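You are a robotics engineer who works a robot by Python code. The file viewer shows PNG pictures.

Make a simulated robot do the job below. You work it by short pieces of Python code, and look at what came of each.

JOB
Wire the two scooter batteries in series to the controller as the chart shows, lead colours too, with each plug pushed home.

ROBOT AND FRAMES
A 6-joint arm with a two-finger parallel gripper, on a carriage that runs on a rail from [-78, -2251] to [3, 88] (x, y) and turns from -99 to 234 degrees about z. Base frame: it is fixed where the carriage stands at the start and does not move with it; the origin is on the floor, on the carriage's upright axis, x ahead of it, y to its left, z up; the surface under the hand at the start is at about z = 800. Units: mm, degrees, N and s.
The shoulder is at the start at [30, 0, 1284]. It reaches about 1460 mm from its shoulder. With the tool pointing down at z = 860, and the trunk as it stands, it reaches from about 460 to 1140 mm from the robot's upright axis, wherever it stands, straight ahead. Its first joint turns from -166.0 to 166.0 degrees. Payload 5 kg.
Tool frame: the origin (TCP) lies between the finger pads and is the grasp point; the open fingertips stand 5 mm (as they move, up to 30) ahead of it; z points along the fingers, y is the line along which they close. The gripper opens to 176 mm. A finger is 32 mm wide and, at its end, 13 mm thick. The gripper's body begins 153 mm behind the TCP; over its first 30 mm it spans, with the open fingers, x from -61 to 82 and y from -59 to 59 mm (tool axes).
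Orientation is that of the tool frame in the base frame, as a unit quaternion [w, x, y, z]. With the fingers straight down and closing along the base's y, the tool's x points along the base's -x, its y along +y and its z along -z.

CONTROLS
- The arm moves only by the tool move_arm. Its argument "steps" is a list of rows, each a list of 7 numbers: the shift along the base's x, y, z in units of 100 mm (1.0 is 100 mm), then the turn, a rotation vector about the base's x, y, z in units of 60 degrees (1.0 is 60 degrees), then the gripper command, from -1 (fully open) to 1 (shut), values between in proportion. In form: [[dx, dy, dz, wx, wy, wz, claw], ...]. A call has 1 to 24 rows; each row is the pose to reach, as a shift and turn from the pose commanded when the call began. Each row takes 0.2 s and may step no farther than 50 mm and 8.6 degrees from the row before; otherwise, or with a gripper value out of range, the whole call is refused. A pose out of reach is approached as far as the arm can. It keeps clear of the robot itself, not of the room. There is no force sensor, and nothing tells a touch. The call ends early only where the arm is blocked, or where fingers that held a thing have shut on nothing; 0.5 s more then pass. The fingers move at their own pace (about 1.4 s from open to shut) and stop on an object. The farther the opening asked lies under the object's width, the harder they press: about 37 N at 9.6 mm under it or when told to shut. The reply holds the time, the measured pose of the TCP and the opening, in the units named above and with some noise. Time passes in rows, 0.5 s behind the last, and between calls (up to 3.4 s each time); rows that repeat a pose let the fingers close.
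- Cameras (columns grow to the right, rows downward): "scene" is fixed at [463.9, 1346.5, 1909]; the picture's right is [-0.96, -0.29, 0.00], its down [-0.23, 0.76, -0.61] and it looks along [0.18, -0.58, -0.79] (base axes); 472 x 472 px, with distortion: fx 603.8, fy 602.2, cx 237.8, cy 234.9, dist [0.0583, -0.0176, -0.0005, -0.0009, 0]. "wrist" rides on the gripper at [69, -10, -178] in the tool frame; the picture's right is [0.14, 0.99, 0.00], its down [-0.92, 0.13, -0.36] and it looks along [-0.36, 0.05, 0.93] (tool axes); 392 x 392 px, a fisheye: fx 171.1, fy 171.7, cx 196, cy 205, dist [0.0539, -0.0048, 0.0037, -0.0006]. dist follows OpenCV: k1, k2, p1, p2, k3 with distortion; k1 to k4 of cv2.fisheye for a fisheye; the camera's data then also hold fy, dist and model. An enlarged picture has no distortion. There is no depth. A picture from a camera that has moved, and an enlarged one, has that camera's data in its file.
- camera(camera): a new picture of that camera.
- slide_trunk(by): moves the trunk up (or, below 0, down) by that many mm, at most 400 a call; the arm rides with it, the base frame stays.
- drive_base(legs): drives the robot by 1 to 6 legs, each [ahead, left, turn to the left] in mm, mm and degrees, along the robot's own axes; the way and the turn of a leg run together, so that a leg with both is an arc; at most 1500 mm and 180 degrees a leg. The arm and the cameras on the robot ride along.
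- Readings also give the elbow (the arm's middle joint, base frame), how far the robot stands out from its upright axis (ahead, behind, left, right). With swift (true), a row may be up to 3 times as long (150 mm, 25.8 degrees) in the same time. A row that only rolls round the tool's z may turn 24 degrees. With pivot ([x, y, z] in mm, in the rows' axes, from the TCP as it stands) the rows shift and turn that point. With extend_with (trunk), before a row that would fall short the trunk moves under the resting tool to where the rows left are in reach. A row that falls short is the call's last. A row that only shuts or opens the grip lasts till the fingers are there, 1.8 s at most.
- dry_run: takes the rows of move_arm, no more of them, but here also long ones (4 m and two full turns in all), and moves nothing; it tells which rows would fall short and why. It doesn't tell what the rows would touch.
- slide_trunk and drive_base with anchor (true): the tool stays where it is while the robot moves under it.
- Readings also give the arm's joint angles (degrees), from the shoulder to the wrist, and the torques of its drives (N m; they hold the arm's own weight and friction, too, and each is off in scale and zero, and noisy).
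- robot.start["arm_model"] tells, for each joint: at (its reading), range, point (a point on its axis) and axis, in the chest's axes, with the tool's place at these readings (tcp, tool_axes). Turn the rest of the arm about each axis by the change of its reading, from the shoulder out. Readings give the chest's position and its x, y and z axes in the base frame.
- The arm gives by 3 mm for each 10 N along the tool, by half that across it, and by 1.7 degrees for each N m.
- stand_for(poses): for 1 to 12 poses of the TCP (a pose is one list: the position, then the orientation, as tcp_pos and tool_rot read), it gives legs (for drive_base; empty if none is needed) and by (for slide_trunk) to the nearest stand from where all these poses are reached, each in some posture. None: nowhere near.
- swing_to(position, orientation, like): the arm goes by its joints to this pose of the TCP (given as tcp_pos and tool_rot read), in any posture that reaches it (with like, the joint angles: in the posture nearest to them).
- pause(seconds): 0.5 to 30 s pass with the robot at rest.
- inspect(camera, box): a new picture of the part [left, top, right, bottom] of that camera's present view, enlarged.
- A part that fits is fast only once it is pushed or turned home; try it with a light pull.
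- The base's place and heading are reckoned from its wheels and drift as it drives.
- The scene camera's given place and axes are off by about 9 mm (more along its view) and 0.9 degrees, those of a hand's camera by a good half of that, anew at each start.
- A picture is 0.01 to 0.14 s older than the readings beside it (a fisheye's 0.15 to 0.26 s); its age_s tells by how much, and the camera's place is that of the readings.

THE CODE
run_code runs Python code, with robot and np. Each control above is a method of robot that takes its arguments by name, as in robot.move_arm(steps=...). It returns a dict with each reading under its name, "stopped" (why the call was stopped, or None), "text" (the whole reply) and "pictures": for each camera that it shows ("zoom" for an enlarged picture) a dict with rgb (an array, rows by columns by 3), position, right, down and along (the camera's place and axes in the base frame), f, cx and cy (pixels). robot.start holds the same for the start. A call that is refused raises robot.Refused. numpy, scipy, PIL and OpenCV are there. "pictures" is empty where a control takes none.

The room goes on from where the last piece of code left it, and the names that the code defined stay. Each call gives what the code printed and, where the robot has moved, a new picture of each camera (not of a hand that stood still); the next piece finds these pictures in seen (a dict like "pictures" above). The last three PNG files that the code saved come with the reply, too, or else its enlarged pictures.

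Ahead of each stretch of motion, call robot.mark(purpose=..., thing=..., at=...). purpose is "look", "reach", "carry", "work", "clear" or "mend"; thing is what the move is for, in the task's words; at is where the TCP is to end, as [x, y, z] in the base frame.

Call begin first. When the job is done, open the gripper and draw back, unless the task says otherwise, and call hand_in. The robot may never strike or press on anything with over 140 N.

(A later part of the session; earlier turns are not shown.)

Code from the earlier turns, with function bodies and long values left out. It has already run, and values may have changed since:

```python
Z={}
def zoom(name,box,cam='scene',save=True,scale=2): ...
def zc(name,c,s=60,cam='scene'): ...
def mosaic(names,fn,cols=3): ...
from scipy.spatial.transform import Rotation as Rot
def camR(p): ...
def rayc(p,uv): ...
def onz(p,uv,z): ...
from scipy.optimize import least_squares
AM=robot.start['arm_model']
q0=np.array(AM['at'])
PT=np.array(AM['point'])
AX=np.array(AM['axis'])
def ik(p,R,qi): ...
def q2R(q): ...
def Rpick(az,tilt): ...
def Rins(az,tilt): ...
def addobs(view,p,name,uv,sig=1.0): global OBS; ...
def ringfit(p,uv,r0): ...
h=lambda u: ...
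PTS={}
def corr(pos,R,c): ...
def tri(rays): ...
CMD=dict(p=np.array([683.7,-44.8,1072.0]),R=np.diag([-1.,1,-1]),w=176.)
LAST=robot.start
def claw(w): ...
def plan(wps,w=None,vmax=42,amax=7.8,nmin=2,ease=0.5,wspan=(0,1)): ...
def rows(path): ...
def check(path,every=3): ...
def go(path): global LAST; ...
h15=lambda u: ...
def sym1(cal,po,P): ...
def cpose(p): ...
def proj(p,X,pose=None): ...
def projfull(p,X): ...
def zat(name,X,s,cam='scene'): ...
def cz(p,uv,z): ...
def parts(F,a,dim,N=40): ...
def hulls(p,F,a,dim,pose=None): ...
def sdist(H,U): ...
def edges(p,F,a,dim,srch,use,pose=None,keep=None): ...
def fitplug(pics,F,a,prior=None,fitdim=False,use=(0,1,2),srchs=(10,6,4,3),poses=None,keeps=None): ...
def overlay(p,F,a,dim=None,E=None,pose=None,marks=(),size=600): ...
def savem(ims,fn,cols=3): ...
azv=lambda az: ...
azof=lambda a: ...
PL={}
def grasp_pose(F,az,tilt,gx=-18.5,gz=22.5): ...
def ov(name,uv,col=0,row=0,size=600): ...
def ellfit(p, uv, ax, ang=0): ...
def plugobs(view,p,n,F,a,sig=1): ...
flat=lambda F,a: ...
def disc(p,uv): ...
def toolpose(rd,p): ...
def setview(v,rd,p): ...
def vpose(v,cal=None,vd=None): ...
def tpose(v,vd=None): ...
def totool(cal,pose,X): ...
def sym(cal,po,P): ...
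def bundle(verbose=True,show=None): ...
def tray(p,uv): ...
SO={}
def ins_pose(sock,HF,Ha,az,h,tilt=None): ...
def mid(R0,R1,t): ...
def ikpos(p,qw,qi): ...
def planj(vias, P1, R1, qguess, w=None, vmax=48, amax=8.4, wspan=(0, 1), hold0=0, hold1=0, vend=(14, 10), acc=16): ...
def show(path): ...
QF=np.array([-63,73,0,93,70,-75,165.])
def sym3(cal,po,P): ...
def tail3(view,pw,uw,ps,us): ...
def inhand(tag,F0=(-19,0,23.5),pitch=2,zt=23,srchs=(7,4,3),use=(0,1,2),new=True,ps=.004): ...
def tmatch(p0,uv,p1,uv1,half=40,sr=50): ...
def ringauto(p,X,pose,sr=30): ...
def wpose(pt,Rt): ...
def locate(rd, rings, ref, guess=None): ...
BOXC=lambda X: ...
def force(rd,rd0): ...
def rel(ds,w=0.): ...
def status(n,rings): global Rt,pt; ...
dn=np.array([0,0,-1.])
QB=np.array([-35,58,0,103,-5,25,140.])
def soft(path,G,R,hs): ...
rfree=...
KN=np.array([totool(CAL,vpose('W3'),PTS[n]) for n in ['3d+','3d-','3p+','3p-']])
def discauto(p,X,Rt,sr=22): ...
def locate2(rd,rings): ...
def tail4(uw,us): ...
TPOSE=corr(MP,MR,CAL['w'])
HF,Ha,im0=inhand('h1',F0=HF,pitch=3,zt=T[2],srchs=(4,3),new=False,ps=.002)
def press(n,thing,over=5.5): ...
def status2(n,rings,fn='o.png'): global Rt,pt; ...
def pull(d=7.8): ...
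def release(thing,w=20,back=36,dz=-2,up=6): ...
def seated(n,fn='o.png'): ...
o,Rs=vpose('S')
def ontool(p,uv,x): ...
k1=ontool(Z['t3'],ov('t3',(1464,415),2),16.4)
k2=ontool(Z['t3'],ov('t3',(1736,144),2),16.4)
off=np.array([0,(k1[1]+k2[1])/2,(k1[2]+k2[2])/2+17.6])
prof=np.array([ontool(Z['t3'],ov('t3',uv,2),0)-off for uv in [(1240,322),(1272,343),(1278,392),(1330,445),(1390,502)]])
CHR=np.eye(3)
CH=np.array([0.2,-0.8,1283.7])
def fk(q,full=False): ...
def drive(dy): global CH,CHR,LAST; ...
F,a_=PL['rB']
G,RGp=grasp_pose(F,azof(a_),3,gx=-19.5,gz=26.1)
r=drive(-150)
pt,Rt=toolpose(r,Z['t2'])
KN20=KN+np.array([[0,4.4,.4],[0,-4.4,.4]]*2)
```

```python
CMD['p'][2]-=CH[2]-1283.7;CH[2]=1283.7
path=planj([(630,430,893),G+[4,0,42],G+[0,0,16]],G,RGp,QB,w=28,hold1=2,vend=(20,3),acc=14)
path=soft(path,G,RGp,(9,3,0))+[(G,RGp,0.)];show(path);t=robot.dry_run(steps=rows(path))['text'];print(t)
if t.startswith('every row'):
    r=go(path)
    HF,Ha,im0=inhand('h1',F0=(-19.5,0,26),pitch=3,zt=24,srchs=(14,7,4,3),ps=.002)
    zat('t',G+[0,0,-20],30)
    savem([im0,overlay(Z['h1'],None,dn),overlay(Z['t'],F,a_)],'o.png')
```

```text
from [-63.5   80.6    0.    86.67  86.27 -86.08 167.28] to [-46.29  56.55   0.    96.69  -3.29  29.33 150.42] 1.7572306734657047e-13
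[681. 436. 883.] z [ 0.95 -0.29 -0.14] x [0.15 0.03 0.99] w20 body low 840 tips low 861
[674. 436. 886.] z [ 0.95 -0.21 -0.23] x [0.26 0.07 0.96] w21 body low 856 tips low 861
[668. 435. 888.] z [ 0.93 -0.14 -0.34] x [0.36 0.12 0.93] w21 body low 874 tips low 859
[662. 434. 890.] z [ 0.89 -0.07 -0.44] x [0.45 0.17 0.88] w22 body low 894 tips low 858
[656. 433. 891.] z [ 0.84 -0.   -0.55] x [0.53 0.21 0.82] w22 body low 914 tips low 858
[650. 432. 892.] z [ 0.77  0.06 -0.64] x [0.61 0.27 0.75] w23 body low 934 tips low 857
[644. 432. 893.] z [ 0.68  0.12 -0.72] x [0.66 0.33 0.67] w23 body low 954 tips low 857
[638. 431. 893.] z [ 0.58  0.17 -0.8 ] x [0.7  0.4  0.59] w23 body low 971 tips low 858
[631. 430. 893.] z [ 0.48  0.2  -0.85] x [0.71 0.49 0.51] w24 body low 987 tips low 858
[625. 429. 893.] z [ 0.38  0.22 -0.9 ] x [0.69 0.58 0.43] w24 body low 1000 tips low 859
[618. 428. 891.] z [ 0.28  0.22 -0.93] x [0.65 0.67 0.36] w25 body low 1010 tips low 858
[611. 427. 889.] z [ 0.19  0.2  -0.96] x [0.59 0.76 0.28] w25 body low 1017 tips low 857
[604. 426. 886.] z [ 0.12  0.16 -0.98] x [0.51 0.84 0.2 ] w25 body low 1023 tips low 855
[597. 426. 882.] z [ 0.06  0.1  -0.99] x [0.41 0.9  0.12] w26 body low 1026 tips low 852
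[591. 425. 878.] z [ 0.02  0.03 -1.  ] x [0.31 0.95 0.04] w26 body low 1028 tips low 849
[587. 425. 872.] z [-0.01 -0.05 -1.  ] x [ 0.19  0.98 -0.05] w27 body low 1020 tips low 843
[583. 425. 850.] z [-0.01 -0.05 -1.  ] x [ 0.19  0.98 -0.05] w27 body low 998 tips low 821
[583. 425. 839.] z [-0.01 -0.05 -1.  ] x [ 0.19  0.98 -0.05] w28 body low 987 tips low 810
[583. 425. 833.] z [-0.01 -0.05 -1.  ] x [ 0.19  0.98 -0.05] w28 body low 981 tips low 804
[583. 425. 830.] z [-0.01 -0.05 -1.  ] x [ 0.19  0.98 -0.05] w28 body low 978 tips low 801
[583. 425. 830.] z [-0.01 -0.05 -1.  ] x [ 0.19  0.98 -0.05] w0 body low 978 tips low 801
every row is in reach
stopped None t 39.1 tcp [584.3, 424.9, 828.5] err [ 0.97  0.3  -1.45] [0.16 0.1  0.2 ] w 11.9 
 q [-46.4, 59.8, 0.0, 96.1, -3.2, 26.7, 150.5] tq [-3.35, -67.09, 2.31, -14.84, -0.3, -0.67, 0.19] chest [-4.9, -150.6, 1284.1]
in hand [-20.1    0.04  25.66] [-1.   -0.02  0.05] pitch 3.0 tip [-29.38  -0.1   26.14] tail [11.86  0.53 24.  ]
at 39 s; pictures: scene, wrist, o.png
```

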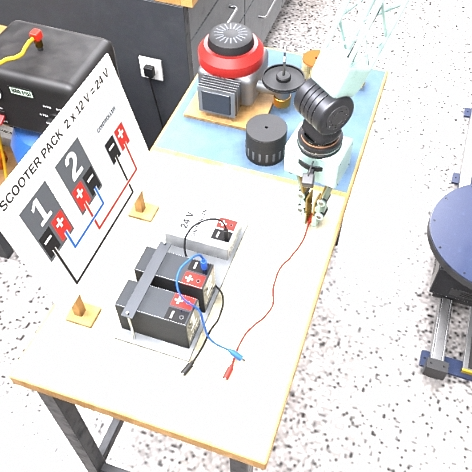

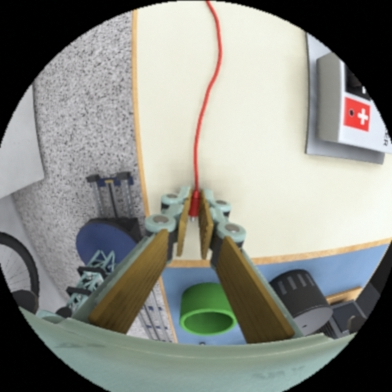

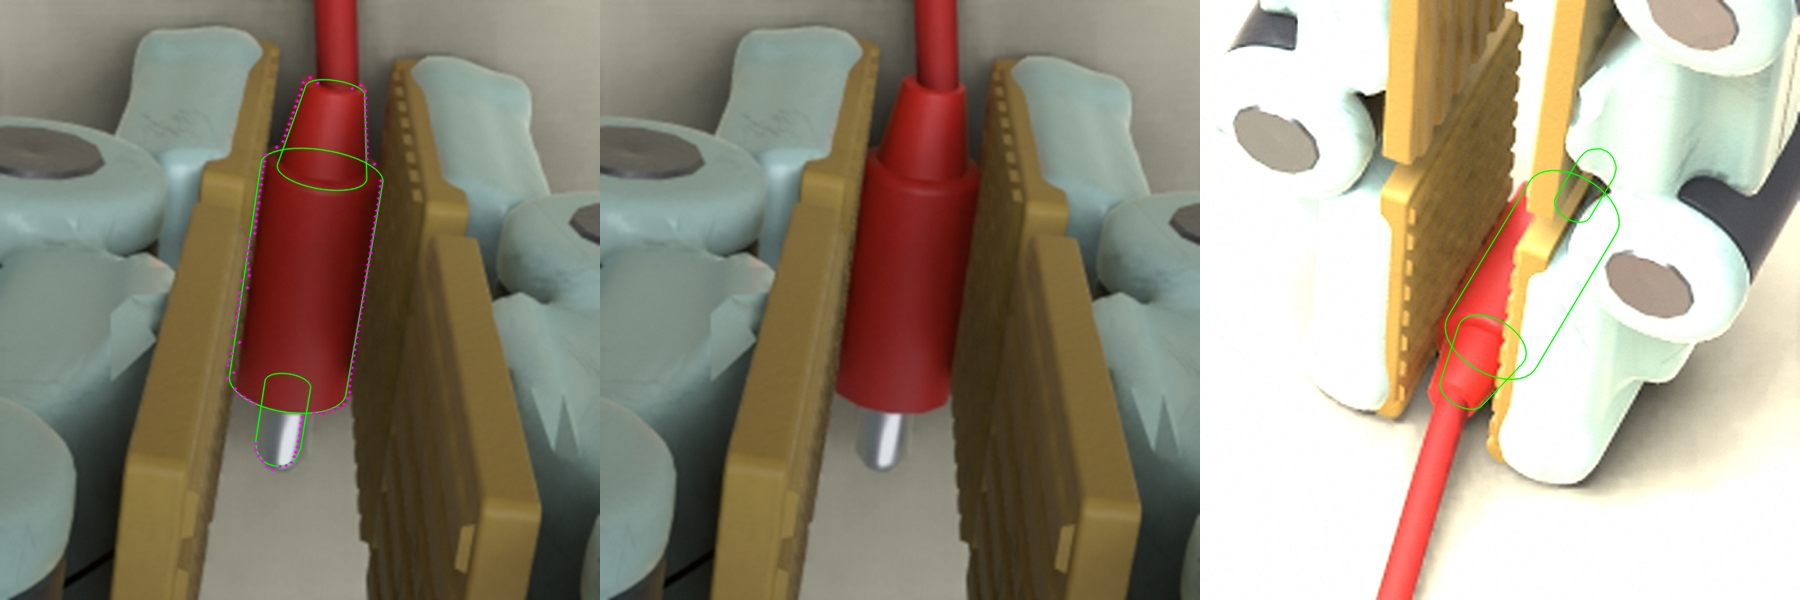

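```python
def fingerpts(w):
    zs=np.r_[np.arange(29,-20,-3),np.arange(-20,-150,-8)];t=np.interp(-zs,[-29,-18,-12,18,150],[13,14,20,29,32]);w=max(w,12)/2
    return np.array([[x,s*(w+tt*k),z] for z,tt in zip(zs,t) for x in(-16,-8,0,8,16) for s in(-1,1) for k in(0,.5,1)])
from scipy.spatial import cKDTree
def post(n,hh=55): return np.array([PTS[n]+[0,0,z] for z in range(0,hh,3)])
BOXES=[((733,515,800),(885,598,850)),((736,672,800),(890,829,900))]
def gaps(path,ns):
    tr=cKDTree(np.vstack([post(n) for n in ns]));out=[];o2=[]
    for p,R,w in path:
        X=p+fingerpts(w)@R.T;out.append(tr.query(X)[0].min()-6)
        if w==0: X=np.vstack([X,p+R@(HF+9.3*Ha)])
        o2.append(min(np.linalg.norm(X-np.clip(X,a,b),axis=1).min() for a,b in BOXES))
    print('gap to plugs',np.round(out),'\ngap to boxes',np.round(o2));return min(out),min(o2)
def hover(n,zt=23.6,pitch=3):
    global HF,Ha,pt,Rt,rfree
    rfree=LAST;HF,Ha,im0=inhand('h1',F0=HF,pitch=pitch,zt=zt,srchs=(4,3),ps=.002)
    zat('c1',PTS[n],46,'wrist');pt,Rt=toolpose(LAST,Z['c1']);zat('c8',pt+Rt@(HF-32*Ha),16);zc('c3',(185,200),150,'wrist')
    savem([im0,overlay(Z['c1'],None,dn,pose=wpose(pt,Rt),marks=[PTS[n]]),overlay(Z['c8'],None,dn,marks=[pt+Rt@(HF-32*Ha)]),overlay(Z['c3'],None,dn,pose=wpose(pt,Rt),marks=[PTS[n] for n in SO])],'o.png',2)
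P1,R1=ins_pose(PTS['c+'],HF,Ha,-5,7,tilt=3);P1=P1-[0,0,.5];p0=CMD['p']
path=planj([p0+[3,4,26],(635,470,903),(695,520,912),P1+[-3,-1,12]],P1,R1,QF,hold0=1,hold1=1,vend=(14,3),acc=14)
path=soft(path,P1,R1,(5,1.5,0));show(path);t=robot.dry_run(steps=rows(path))['text'];print(t);g=gaps(path,['c-'])
if t.startswith('every row') and g[0]>4:
    robot.mark(purpose='carry',thing='red lead plug to controller plus',at=[float(x) for x in P1])
    r=go(path);hover('c+')
```

```text
from [-46.53  57.85   0.    96.09  -3.34  28.64 150.73] to [-62.88  78.94   0.    87.84  69.05 -82.13 167.65] 6.338400097371598e-13
[584. 426. 843.] z [-0.01 -0.05 -1.  ] x [ 0.19  0.98 -0.05] w0 body low 992 tips low 814
[588. 431. 862.] z [ 0.   -0.01 -1.  ] x [ 0.24  0.97 -0.01] w0 body low 1014 tips low 834
[595. 437. 873.] z [ 0.05  0.07 -1.  ] x [0.34 0.94 0.09] w0 body low 1019 tips low 844
[603. 444. 883.] z [ 0.11  0.15 -0.98] x [0.42 0.89 0.18] w0 body low 1020 tips low 851
[612. 451. 891.] z [ 0.18  0.21 -0.96] x [0.5  0.82 0.27] w0 body low 1019 tips low 858
[621. 459. 897.] z [ 0.27  0.25 -0.93] x [0.56 0.75 0.36] w0 body low 1014 tips low 863
[630. 466. 901.] z [ 0.36  0.27 -0.89] x [0.6  0.66 0.45] w0 body low 1006 tips low 867
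[639. 473. 904.] z [ 0.46  0.28 -0.84] x [0.62 0.58 0.53] w0 body low 995 tips low 869
[647. 481. 906.] z [ 0.57  0.27 -0.78] x [0.62 0.49 0.62] w0 body low 981 tips low 871
[656. 490. 908.] z [ 0.66  0.25 -0.71] x [0.59 0.41 0.7 ] w0 body low 966 tips low 874
[666. 498. 910.] z [ 0.76  0.21 -0.62] x [0.54 0.34 0.77] w0 body low 949 tips low 876
[675. 506. 911.] z [ 0.83  0.17 -0.52] x [0.47 0.27 0.84] w0 body low 931 tips low 879
[684. 513. 912.] z [ 0.9   0.13 -0.42] x [0.39 0.21 0.9 ] w0 body low 913 tips low 882
[693. 519. 912.] z [ 0.95  0.07 -0.31] x [0.3  0.15 0.94] w0 body low 895 tips low 885
[704. 525. 910.] z [ 0.98  0.01 -0.2 ] x [0.2  0.08 0.98] w0 body low 877 tips low 886
[716. 529. 903.] z [ 0.99 -0.05 -0.1 ] x [0.1  0.02 0.99] w0 body low 856 tips low 884
[723. 532. 892.] z [ 0.99 -0.09 -0.05] x [ 0.05 -0.    1.  ] w0 body low 839 tips low 875
[723. 532. 889.] z [ 0.99 -0.09 -0.05] x [ 0.05 -0.    1.  ] w0 body low 836 tips low 871
[723. 532. 887.] z [ 0.99 -0.09 -0.05] x [ 0.05 -0.    1.  ] w0 body low 834 tips low 870
every row is in reach
gap to plugs [171. 169. 165. 155. 143. 131. 119. 107.  93.  78.  64.  50.  38.  29.  19.  11.   7.   7.   7.] 
gap to boxes [137. 135. 130. 120. 108.  98.  89.  81.  75.  69.  63.  54.  44.  35.  27.  21.  11.   8.   6.]
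stopped None t 43.4 tcp [722.3, 532.5, 885.7] err [-0.38  0.85 -1.35] [0.04 0.08 0.29] w 11.9 
 q [-62.8, 80.1, 0.0, 86.7, 68.8, -82.0, 167.6] tq [-2.52, -71.94, 1.29, -11.54, -1.38, -3.69, -0.01] chest [-4.8, -150.4, 1284.1]
in hand [-19.62   0.09  24.75] [-1.   -0.01  0.04] pitch 2.1 tip [-28.91   0.03  25.09] tail [12.36  0.29 23.59]
at 43 s; pictures: scene, wrist, o.png
```

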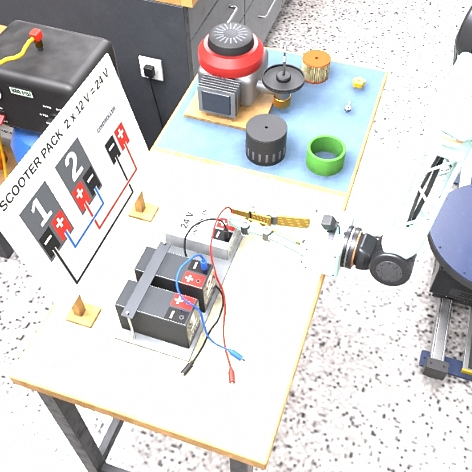

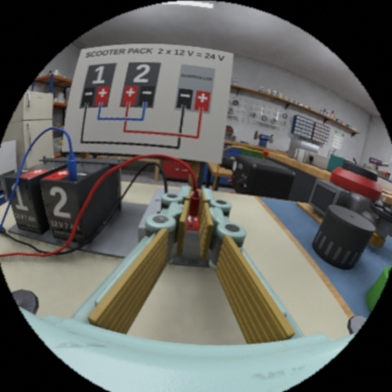

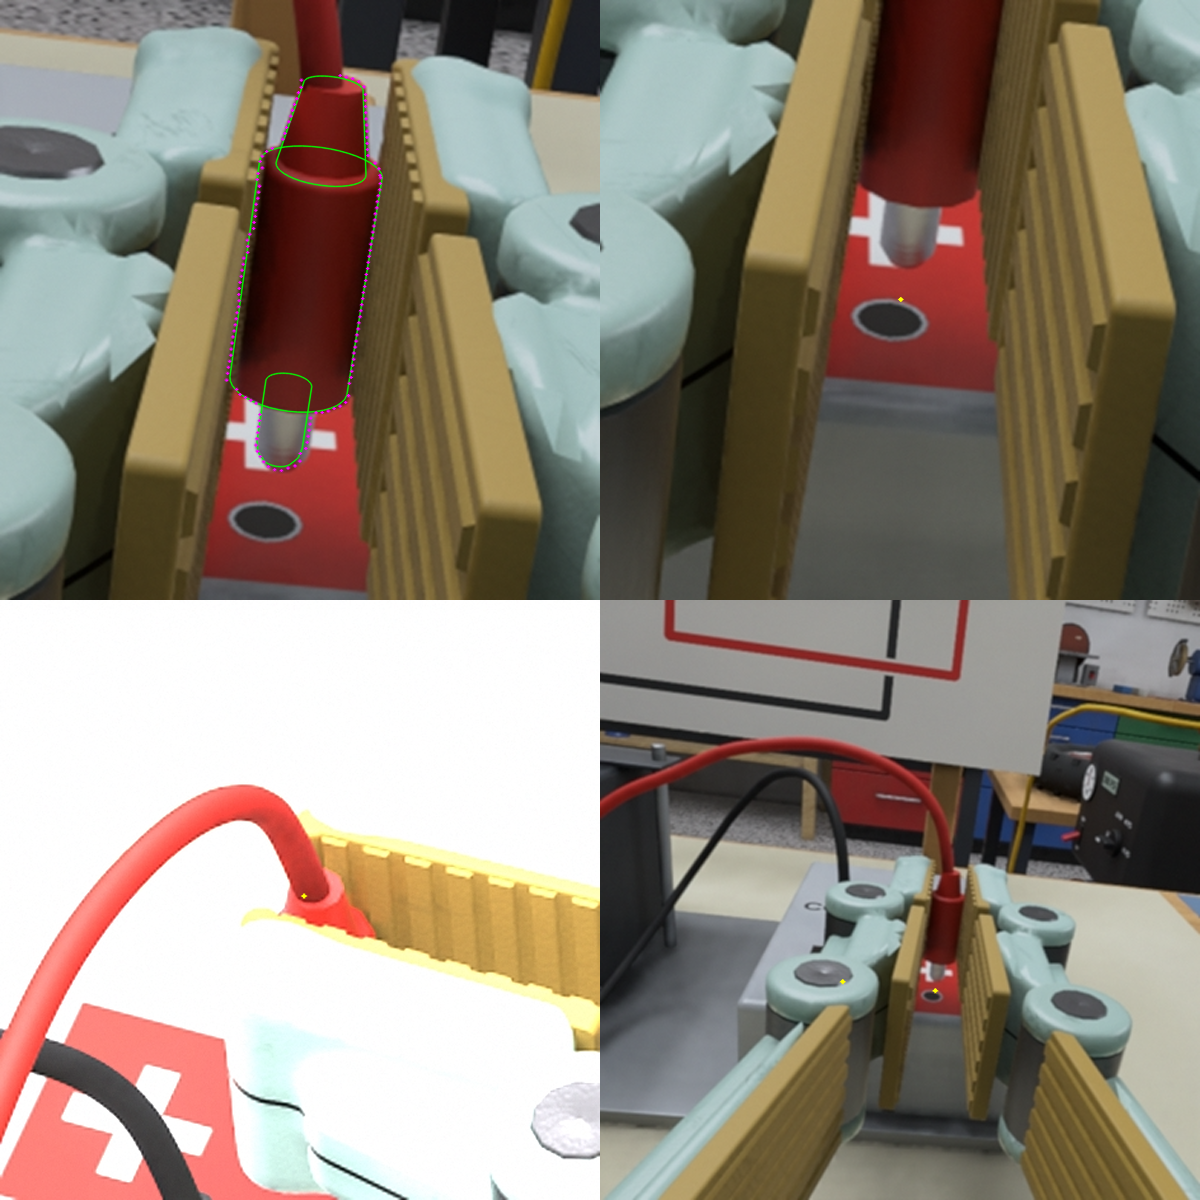

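```python
def locate2(rd,rings):
    ps=[zat('r'+n,PTS[n],46,'wrist') for n in rings]+[zc('v',(190,222),40,'wrist')];g,R0=toolpose(rd,ps[0]);ob=[];kb=[]
    for n,p in zip(rings,ps):
        uv,s=ringauto(p,PTS[n],wpose(g,R0));print(n,'score %.0f'%s,uv-proj(p,PTS[n],wpose(g,R0))[0])
        if s>20: ob.append((p,PTS[n],uv))
    q=zat('kn',g+R0@KN.mean(0),50)
    for K in KN:
        uv,s=discauto(q,g+R0@K,R0);print(' disc %.0f'%s,uv-proj(q,g+R0@K)[0],end='')
        if s>14: kb.append((K,uv))
    def f(x):
        pt=g+x[:3];Rt=Rot.from_rotvec(x[3:6],degrees=True).as_matrix()@R0
        return np.r_[np.ravel([(proj(p,X,wpose(pt+[0,0,x[6]],Rt))[0]-uv)/1. for p,X,uv in ob]),np.ravel([(proj(q,pt+Rt@K)[0]-uv)/1.3 for K,uv in kb]),x[:3]/2,x[3:6]/.15,x[6]/2]
    s=least_squares(f,np.zeros(7),loss='soft_l1');print('\nres',s.fun);pt=g+s.x[:3];Rt=Rot.from_rotvec(s.x[3:6],degrees=True).as_matrix()@R0
    print('vs reading',pt-g,'vs cmd',pt-CMD['p']);return pt,Rt
def measure(n,us,rings=None,pitch=3):
    global pt,Rt,HF,Ha
    pt,Rt=locate2(LAST,rings or [n])
    T=tail4(proj(Z['h1'],HF-32*Ha,TPOSE)[0],ov('c8',us,0,1));print('tail',T)
    HF,Ha,im0=inhand('h1',F0=HF,pitch=pitch,zt=T[2],srchs=(4,3),new=False,ps=.002)
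    e=pt+Rt@(HF+9.3*Ha)-PTS[n];print('tip-sock',e,'axis',Rt@Ha*57.3)
    savem([overlay(Z['kn'],None,dn,marks=pt+KN@Rt.T),overlay(Z['c8'],pt+Rt@HF,Rt@Ha),overlay(Z['v'],pt+Rt@HF,Rt@Ha,pose=wpose(pt,Rt),marks=[PTS[n]])],'m.png');return e
e=measure('c+',(314,892))
```

```text
c+ score 60 [-7.  13.3]
 disc 25 [ 0.1 -1. ] disc 25 [ 2.9 -0.7] disc 21 [2.3 0.6] disc 22 [-1.1 -0.9]
res [ 0.12 -0.06  0.86  0.27 -1.36 -0.07 -0.97 -0.83  1.57  0.21 -0.03 -0.37 -0.27 -0.06 -0.21 -0.32  1.51]
vs reading [-0.06 -0.74 -0.53] vs cmd [-0.75 -0.15 -2.05]
miss 0.12
tail [12.7   0.35 22.72]
in hand [-19.36   0.05  24.25] [-1.   -0.01  0.05] pitch 2.8 tip [-28.65  -0.01  24.7 ] tail [12.6   0.26 22.71]
tip-sock [-2.17 -0.05  5.24] axis [ -0.25   0.4  -57.3 ]
at 43 s; pictures: m.png
```

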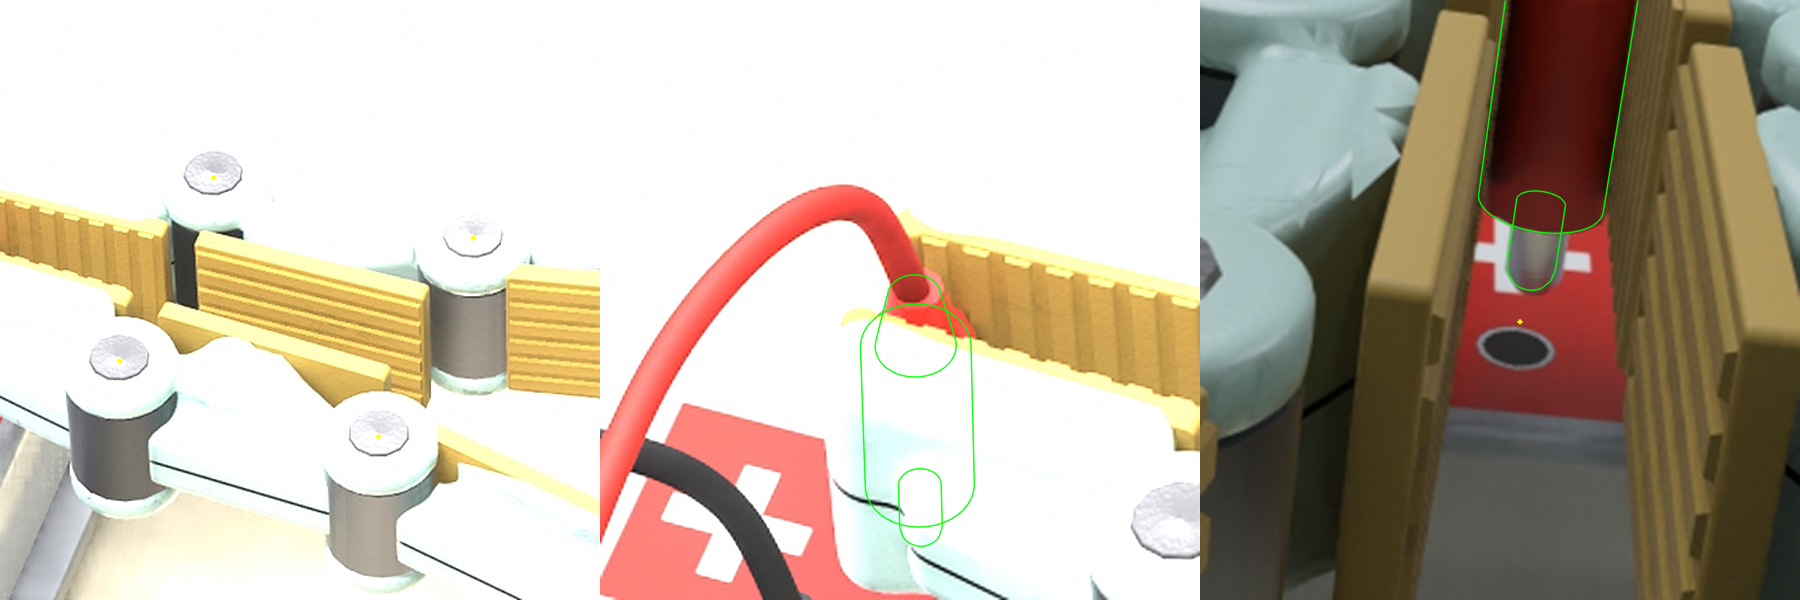

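```python
def seat(n,thing,over=6):
    r=press(n,thing,over);e=status2(n,[],'o1.png');fz=force(LAST,rfree)[2]
    if e[2]<-8 and fz>11:
        r=pull(fz/2.75+1.8);e=status2(n,[])
pt=pt+[.3,0,0]
seat('c+','red plug into controller plus',6.5)
```

```text
stopped None t 45.2 tcp [724.5, 532.7, 869.8] err [-0.05  0.99  3.79] [-0.07 -0.48  0.06] w 11.9 
 q [-62.6, 81.9, 0.0, 84.8, 68.7, -82.5, 167.5] tq [-4.83, -64.31, 2.57, -9.78, -1.49, -0.1, 0.13] chest [-5.1, -150.9, 1284.1]
 disc 25 [ 2.5 -1.9] disc 25 [ 2.7 -1.4] disc 21 [1.7 0.2] disc 22 [ 3.1 -1.2]
res [-0.01  0.59 -0.13  0.16  0.6  -0.97 -0.44  0.05 -0.23 -0.23  0.03  0.04 -0.2  -0.02  0.  ]
vs reading [-0.46 -0.45  0.07] vs cmd [-0.31  0.38  3.48]
tip-sock [  0.43   0.43 -10.03] axis [  0.31   0.32 -57.3 ] force [ 0.51 -2.68  9.63]
at 45 s; pictures: scene, wrist, o1.png
```

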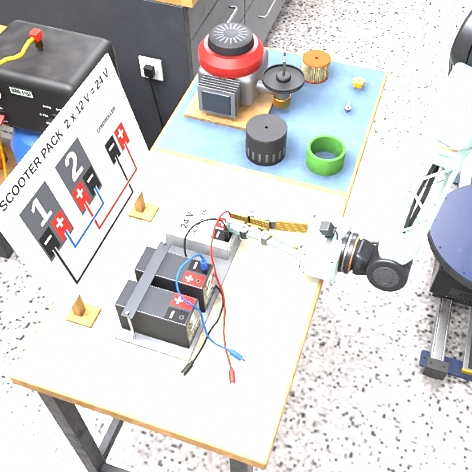

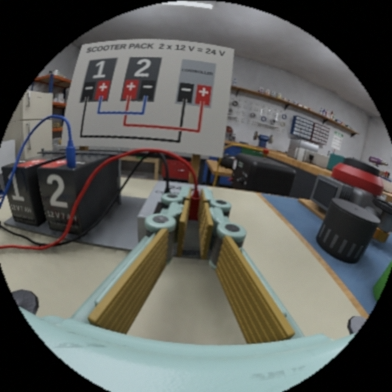

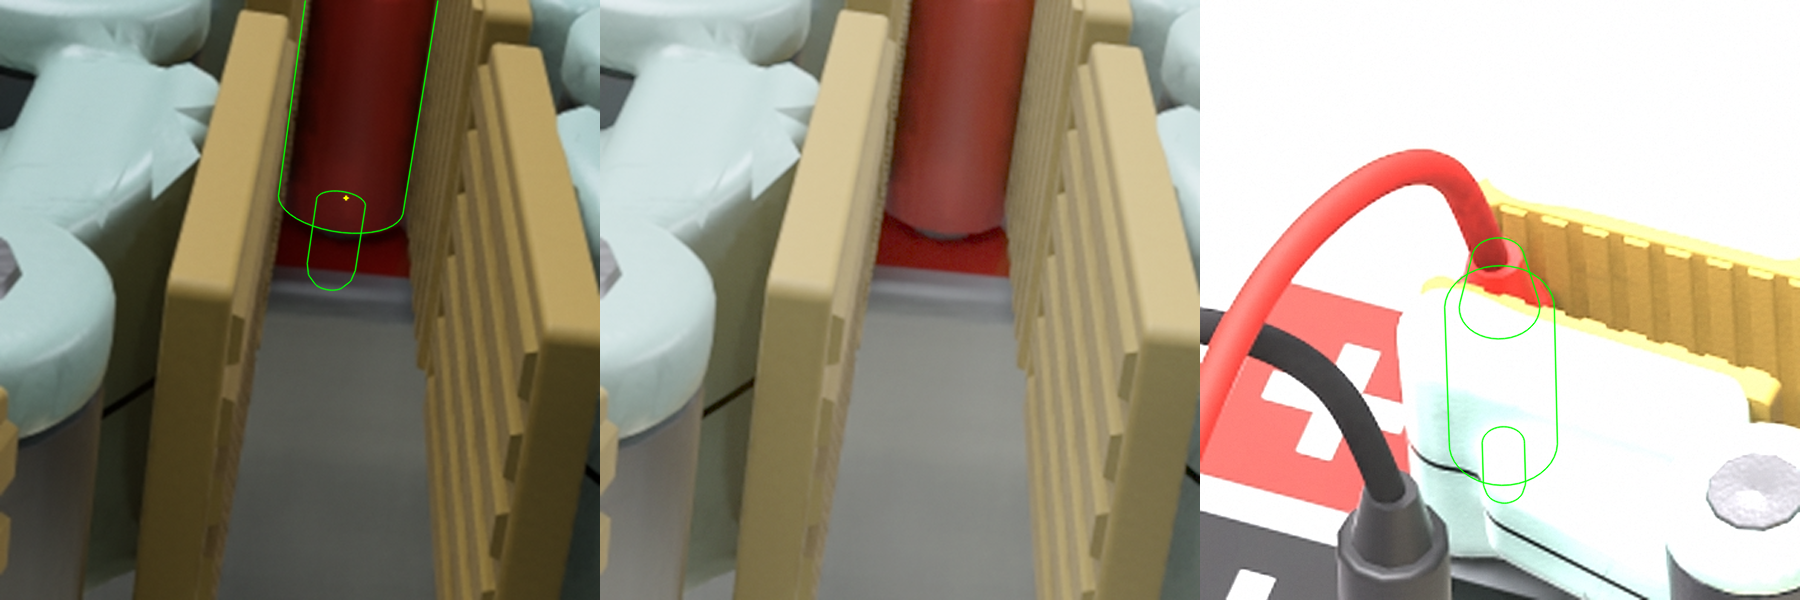

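```python
r=go(rel([(0,0,-1.7),(0,0,-3)]));e=status2('c+',[],'o1.png');fz=force(LAST,rfree)[2]
if fz>11:
    r=pull(fz/2.75+1.8);e=status2('c+',[])
```

```text
stopped None t 45.7 tcp [724.4, 532.6, 869.3] err [-0.15  0.89  6.29] [-0.08 -0.81  0.06] w 11.9 
 q [-62.6, 82.0, 0.0, 84.7, 68.6, -82.8, 167.7] tq [-3.01, -62.97, 3.17, -8.72, -0.59, 0.85, -0.15] chest [-5.3, -150.9, 1284.2]
 disc 26 [1.5 0.6] disc 25 [1.4 1.2] disc 22 [0.2 2.6] disc 23 [2. 1.]
res [-0.15  0.5  -0.04  0.02  0.83 -0.99 -0.52  0.22 -0.16  0.   -0.17  0.06 -0.16  0.    0.  ]
vs reading [-0.31  0.   -0.34] vs cmd [-0.38  0.63  6.21]
tip-sock [  0.49   0.7  -10.2 ] axis [  0.57   0.37 -57.3 ] force [-0.74 -0.62 12.52]
stopped None t 46.5 tcp [724.6, 532.6, 869.5] err [0.05 0.89 0.13] [-0.06 -0.16  0.06] w 11.9 
 q [-62.6, 81.7, 0.0, 85.0, 68.6, -82.2, 167.6] tq [-6.76, -72.99, 2.77, -12.36, -1.93, -2.93, 0.11] chest [-4.8, -150.6, 1284.0]
 disc 25 [-3.2 -1.8] disc 26 [ 1.2 -0.8] disc 22 [0.4 0.5] disc 23 [-2.4 -1. ]
res [ 1.77  0.74 -1.69 -0.06 -1.03 -0.95  1.05  0.17  0.13 -0.05  0.06  0.01 -0.14 -0.15  0.  ]
vs reading [ 0.26 -0.1   0.12] vs cmd [0.22 0.78 0.18]
tip-sock [  0.78   0.83 -10.11] axis [ -0.03   0.3  -57.3 ] force [ 2.5  -2.68  1.09]
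at 47 s; pictures: scene, wrist, o1.png, o.png
```

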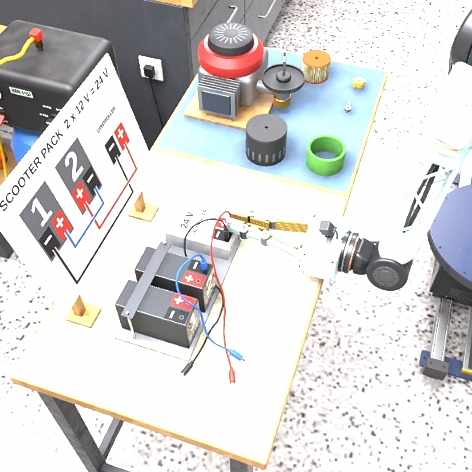

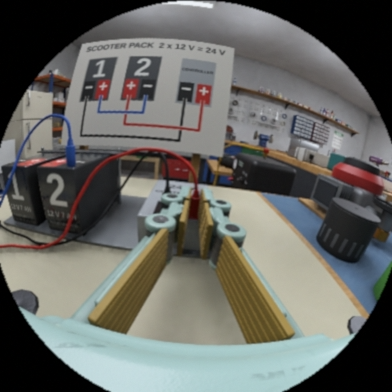

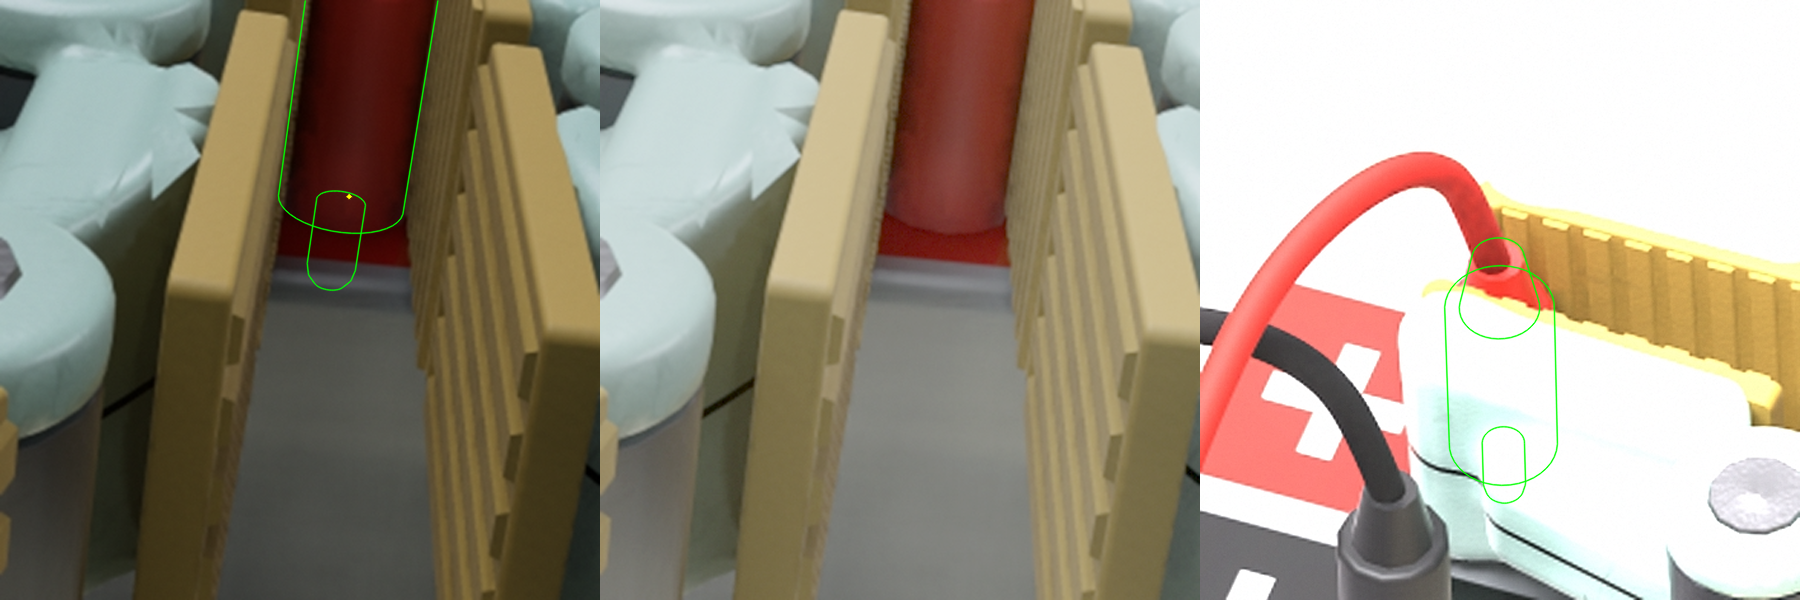

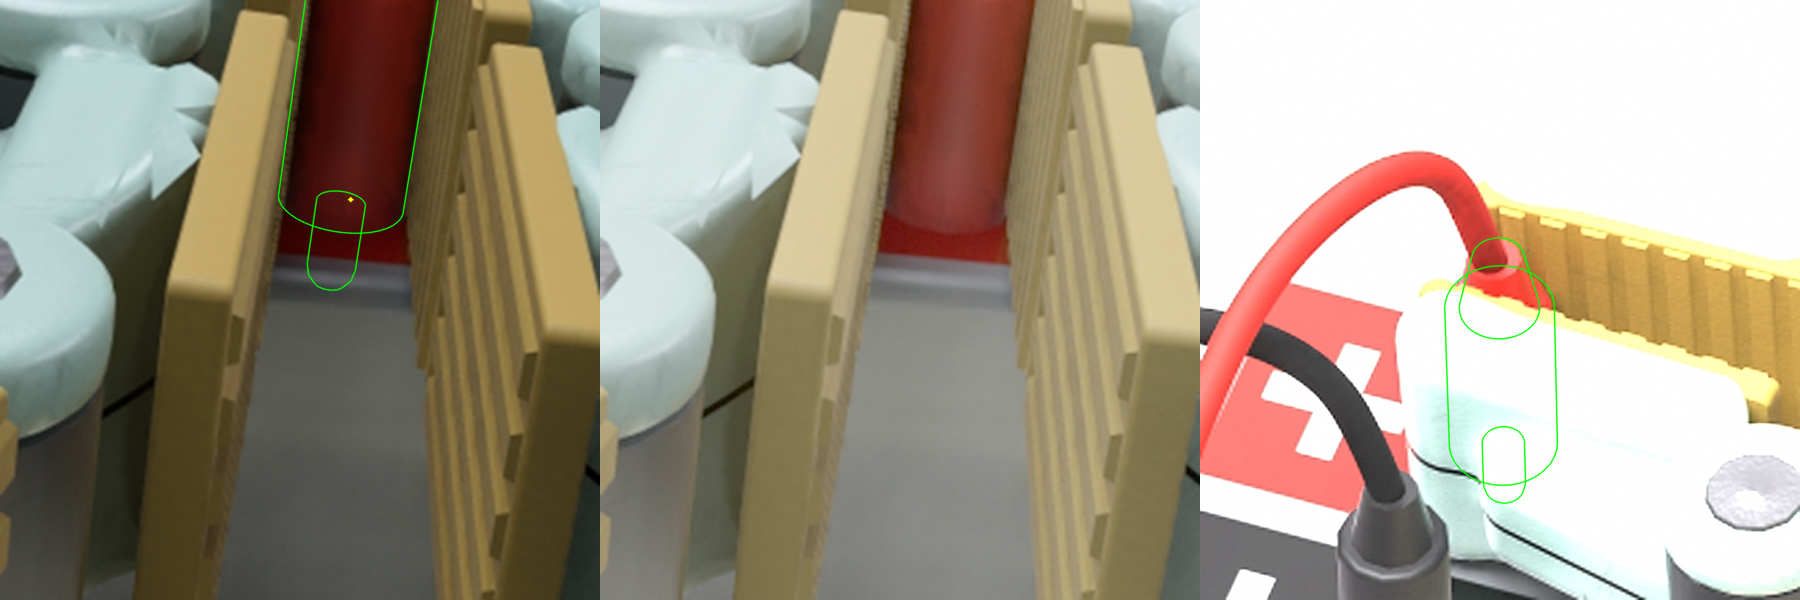

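```python
r=go(rel([(0,0,1.7),(0,0,3)]));e=status2('c+',[])
zoom('n1',[178,328,250,400]);zoom('n2',[160,200,300,340])
```

```text
stopped None t 47.1 tcp [724.7, 532.6, 869.8] err [ 0.15  0.89 -2.57] [-0.12  0.25 -0.02] w 11.9 
 q [-62.6, 81.4, 0.0, 85.3, 68.6, -81.8, 167.6] tq [-4.08, -78.62, 1.08, -14.98, -1.6, -5.62, 0.02] chest [-4.5, -150.3, 1284.0]
 disc 25 [ 2.  -1.2] disc 25 [-0.9  0.1] disc 22 [1.  0.8] disc 22 [-1.7 -0.6]
res [-1.31  0.67  0.64 -0.41 -0.62 -0.62  1.14  0.38 -0.02 -0.01  0.09 -0.02 -0.04 -0.75  0.  ]
vs reading [-0.03 -0.02  0.17] vs cmd [ 0.27  0.84 -2.39]
tip-sock [ 0.61  0.89 -9.86] axis [ -0.46   0.32 -57.3 ] force [-0.07 -0.25 -5.93]
at 47 s; pictures: scene, wrist, o.png, n1.png, n2.png
```

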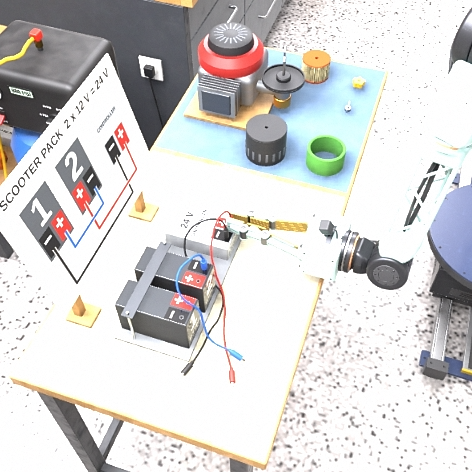

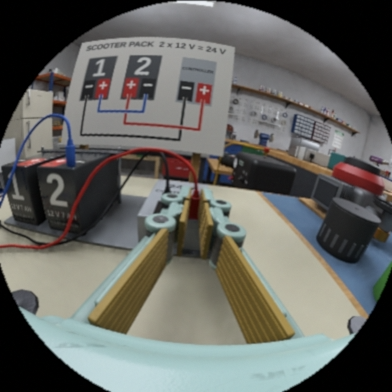

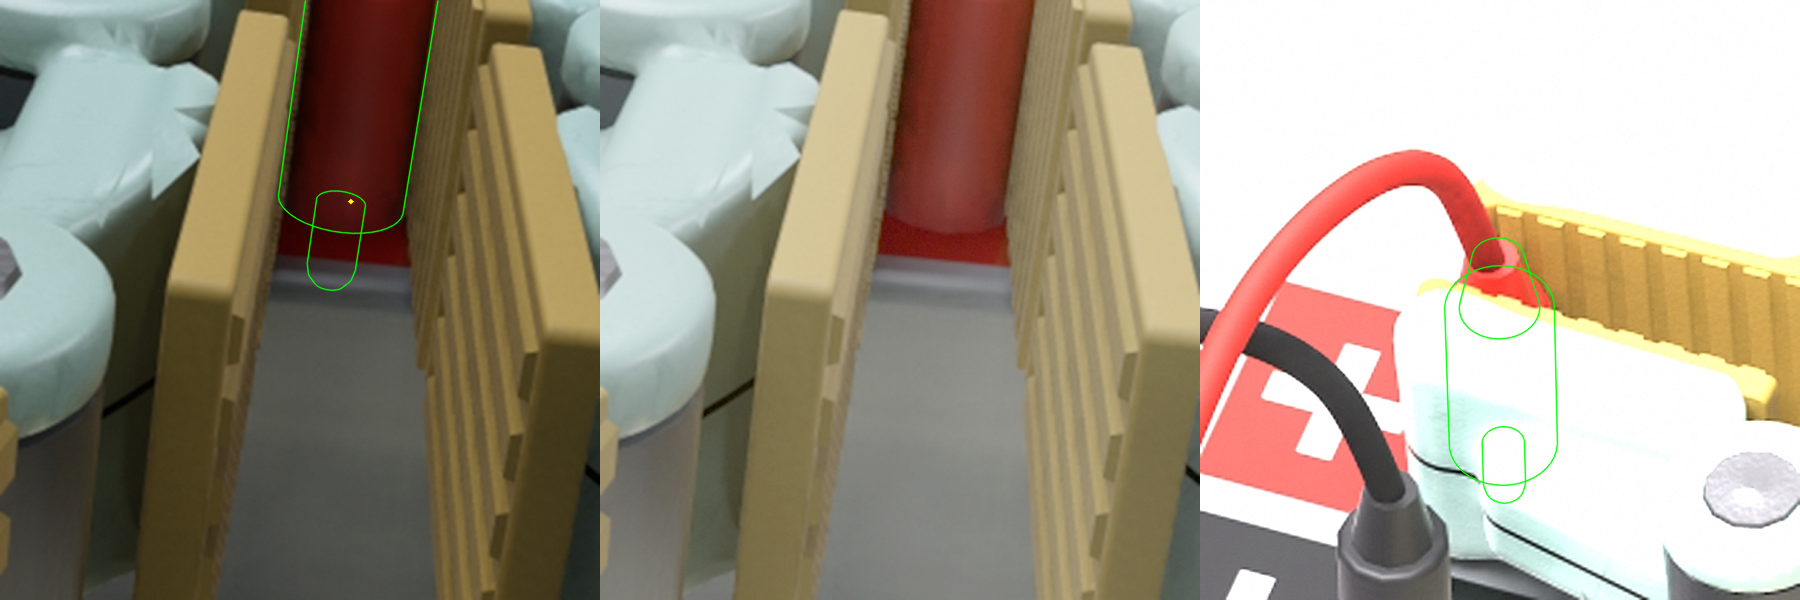

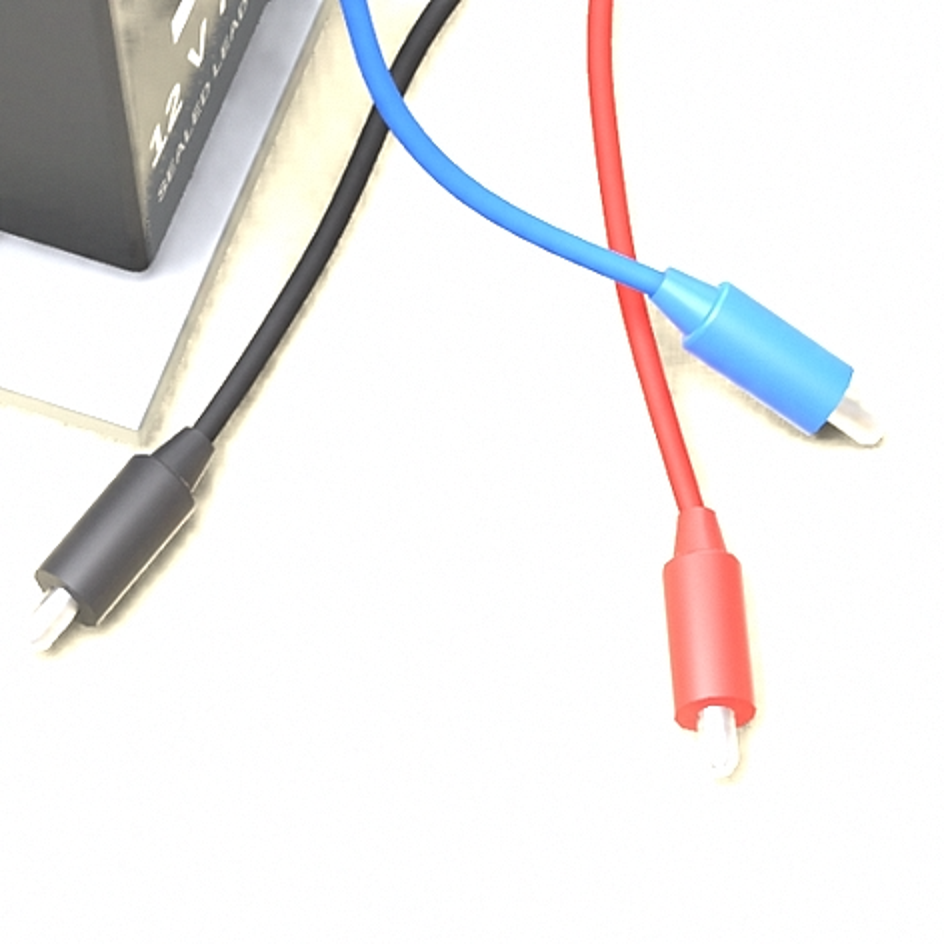

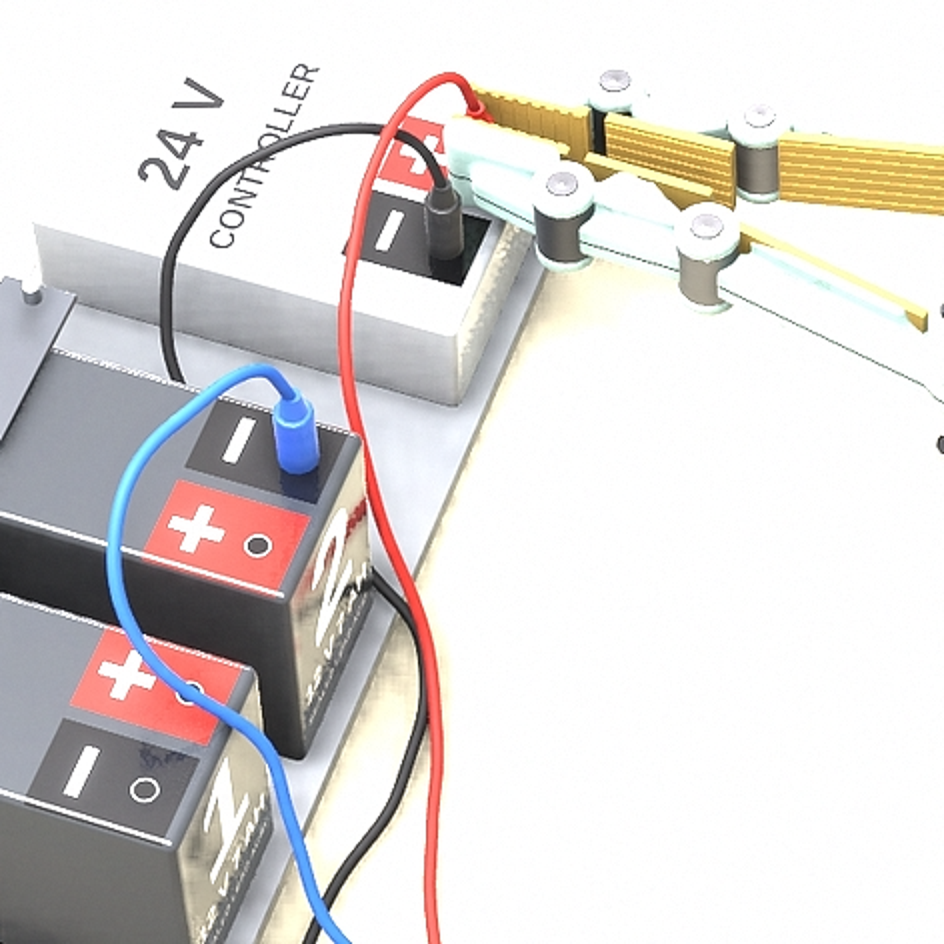

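```python
ZT=799.3
def ontable(F,a): return [(F[2]-6*np.sqrt(1-a[2]**2)-ZT)/.15]
def onflat(F,a): return [(F[2]-6-ZT)/.1,a[2]/.003]
ims=[]
for n,uf,ut,zt,pr in [('bA',(832,399),(660,287),814,ontable),('rA',(716,706),(696,516),805,onflat),('kA',(67,595),(197,438),805,onflat)]:
    F=cz(Z['n1'],h(uf),805);Tt=cz(Z['n1'],h(ut),zt);p=zat(n+'s',(F+Tt)/2,30)
    F,a_,_,E=fitplug([p],F,F-Tt,prior=pr,use=(0,1),srchs=(7,4,3));PL[n]=(F,a_);print(n,F,azof(a_),np.degrees(np.arcsin(a_[2])));ims.append(overlay(p,F,a_,E=E[0]))
savem(ims,'o.png')
```

```text
bA [636.46 816.6  804.65] 171.0682145616722 -27.075585145136017
rA [637.82 870.4  805.3 ] 112.42587438747974 -0.05433519233257688
kA [736.18 880.95 805.31] 71.41184532507015 -0.026024404494699355
at 47 s; pictures: o.png
```

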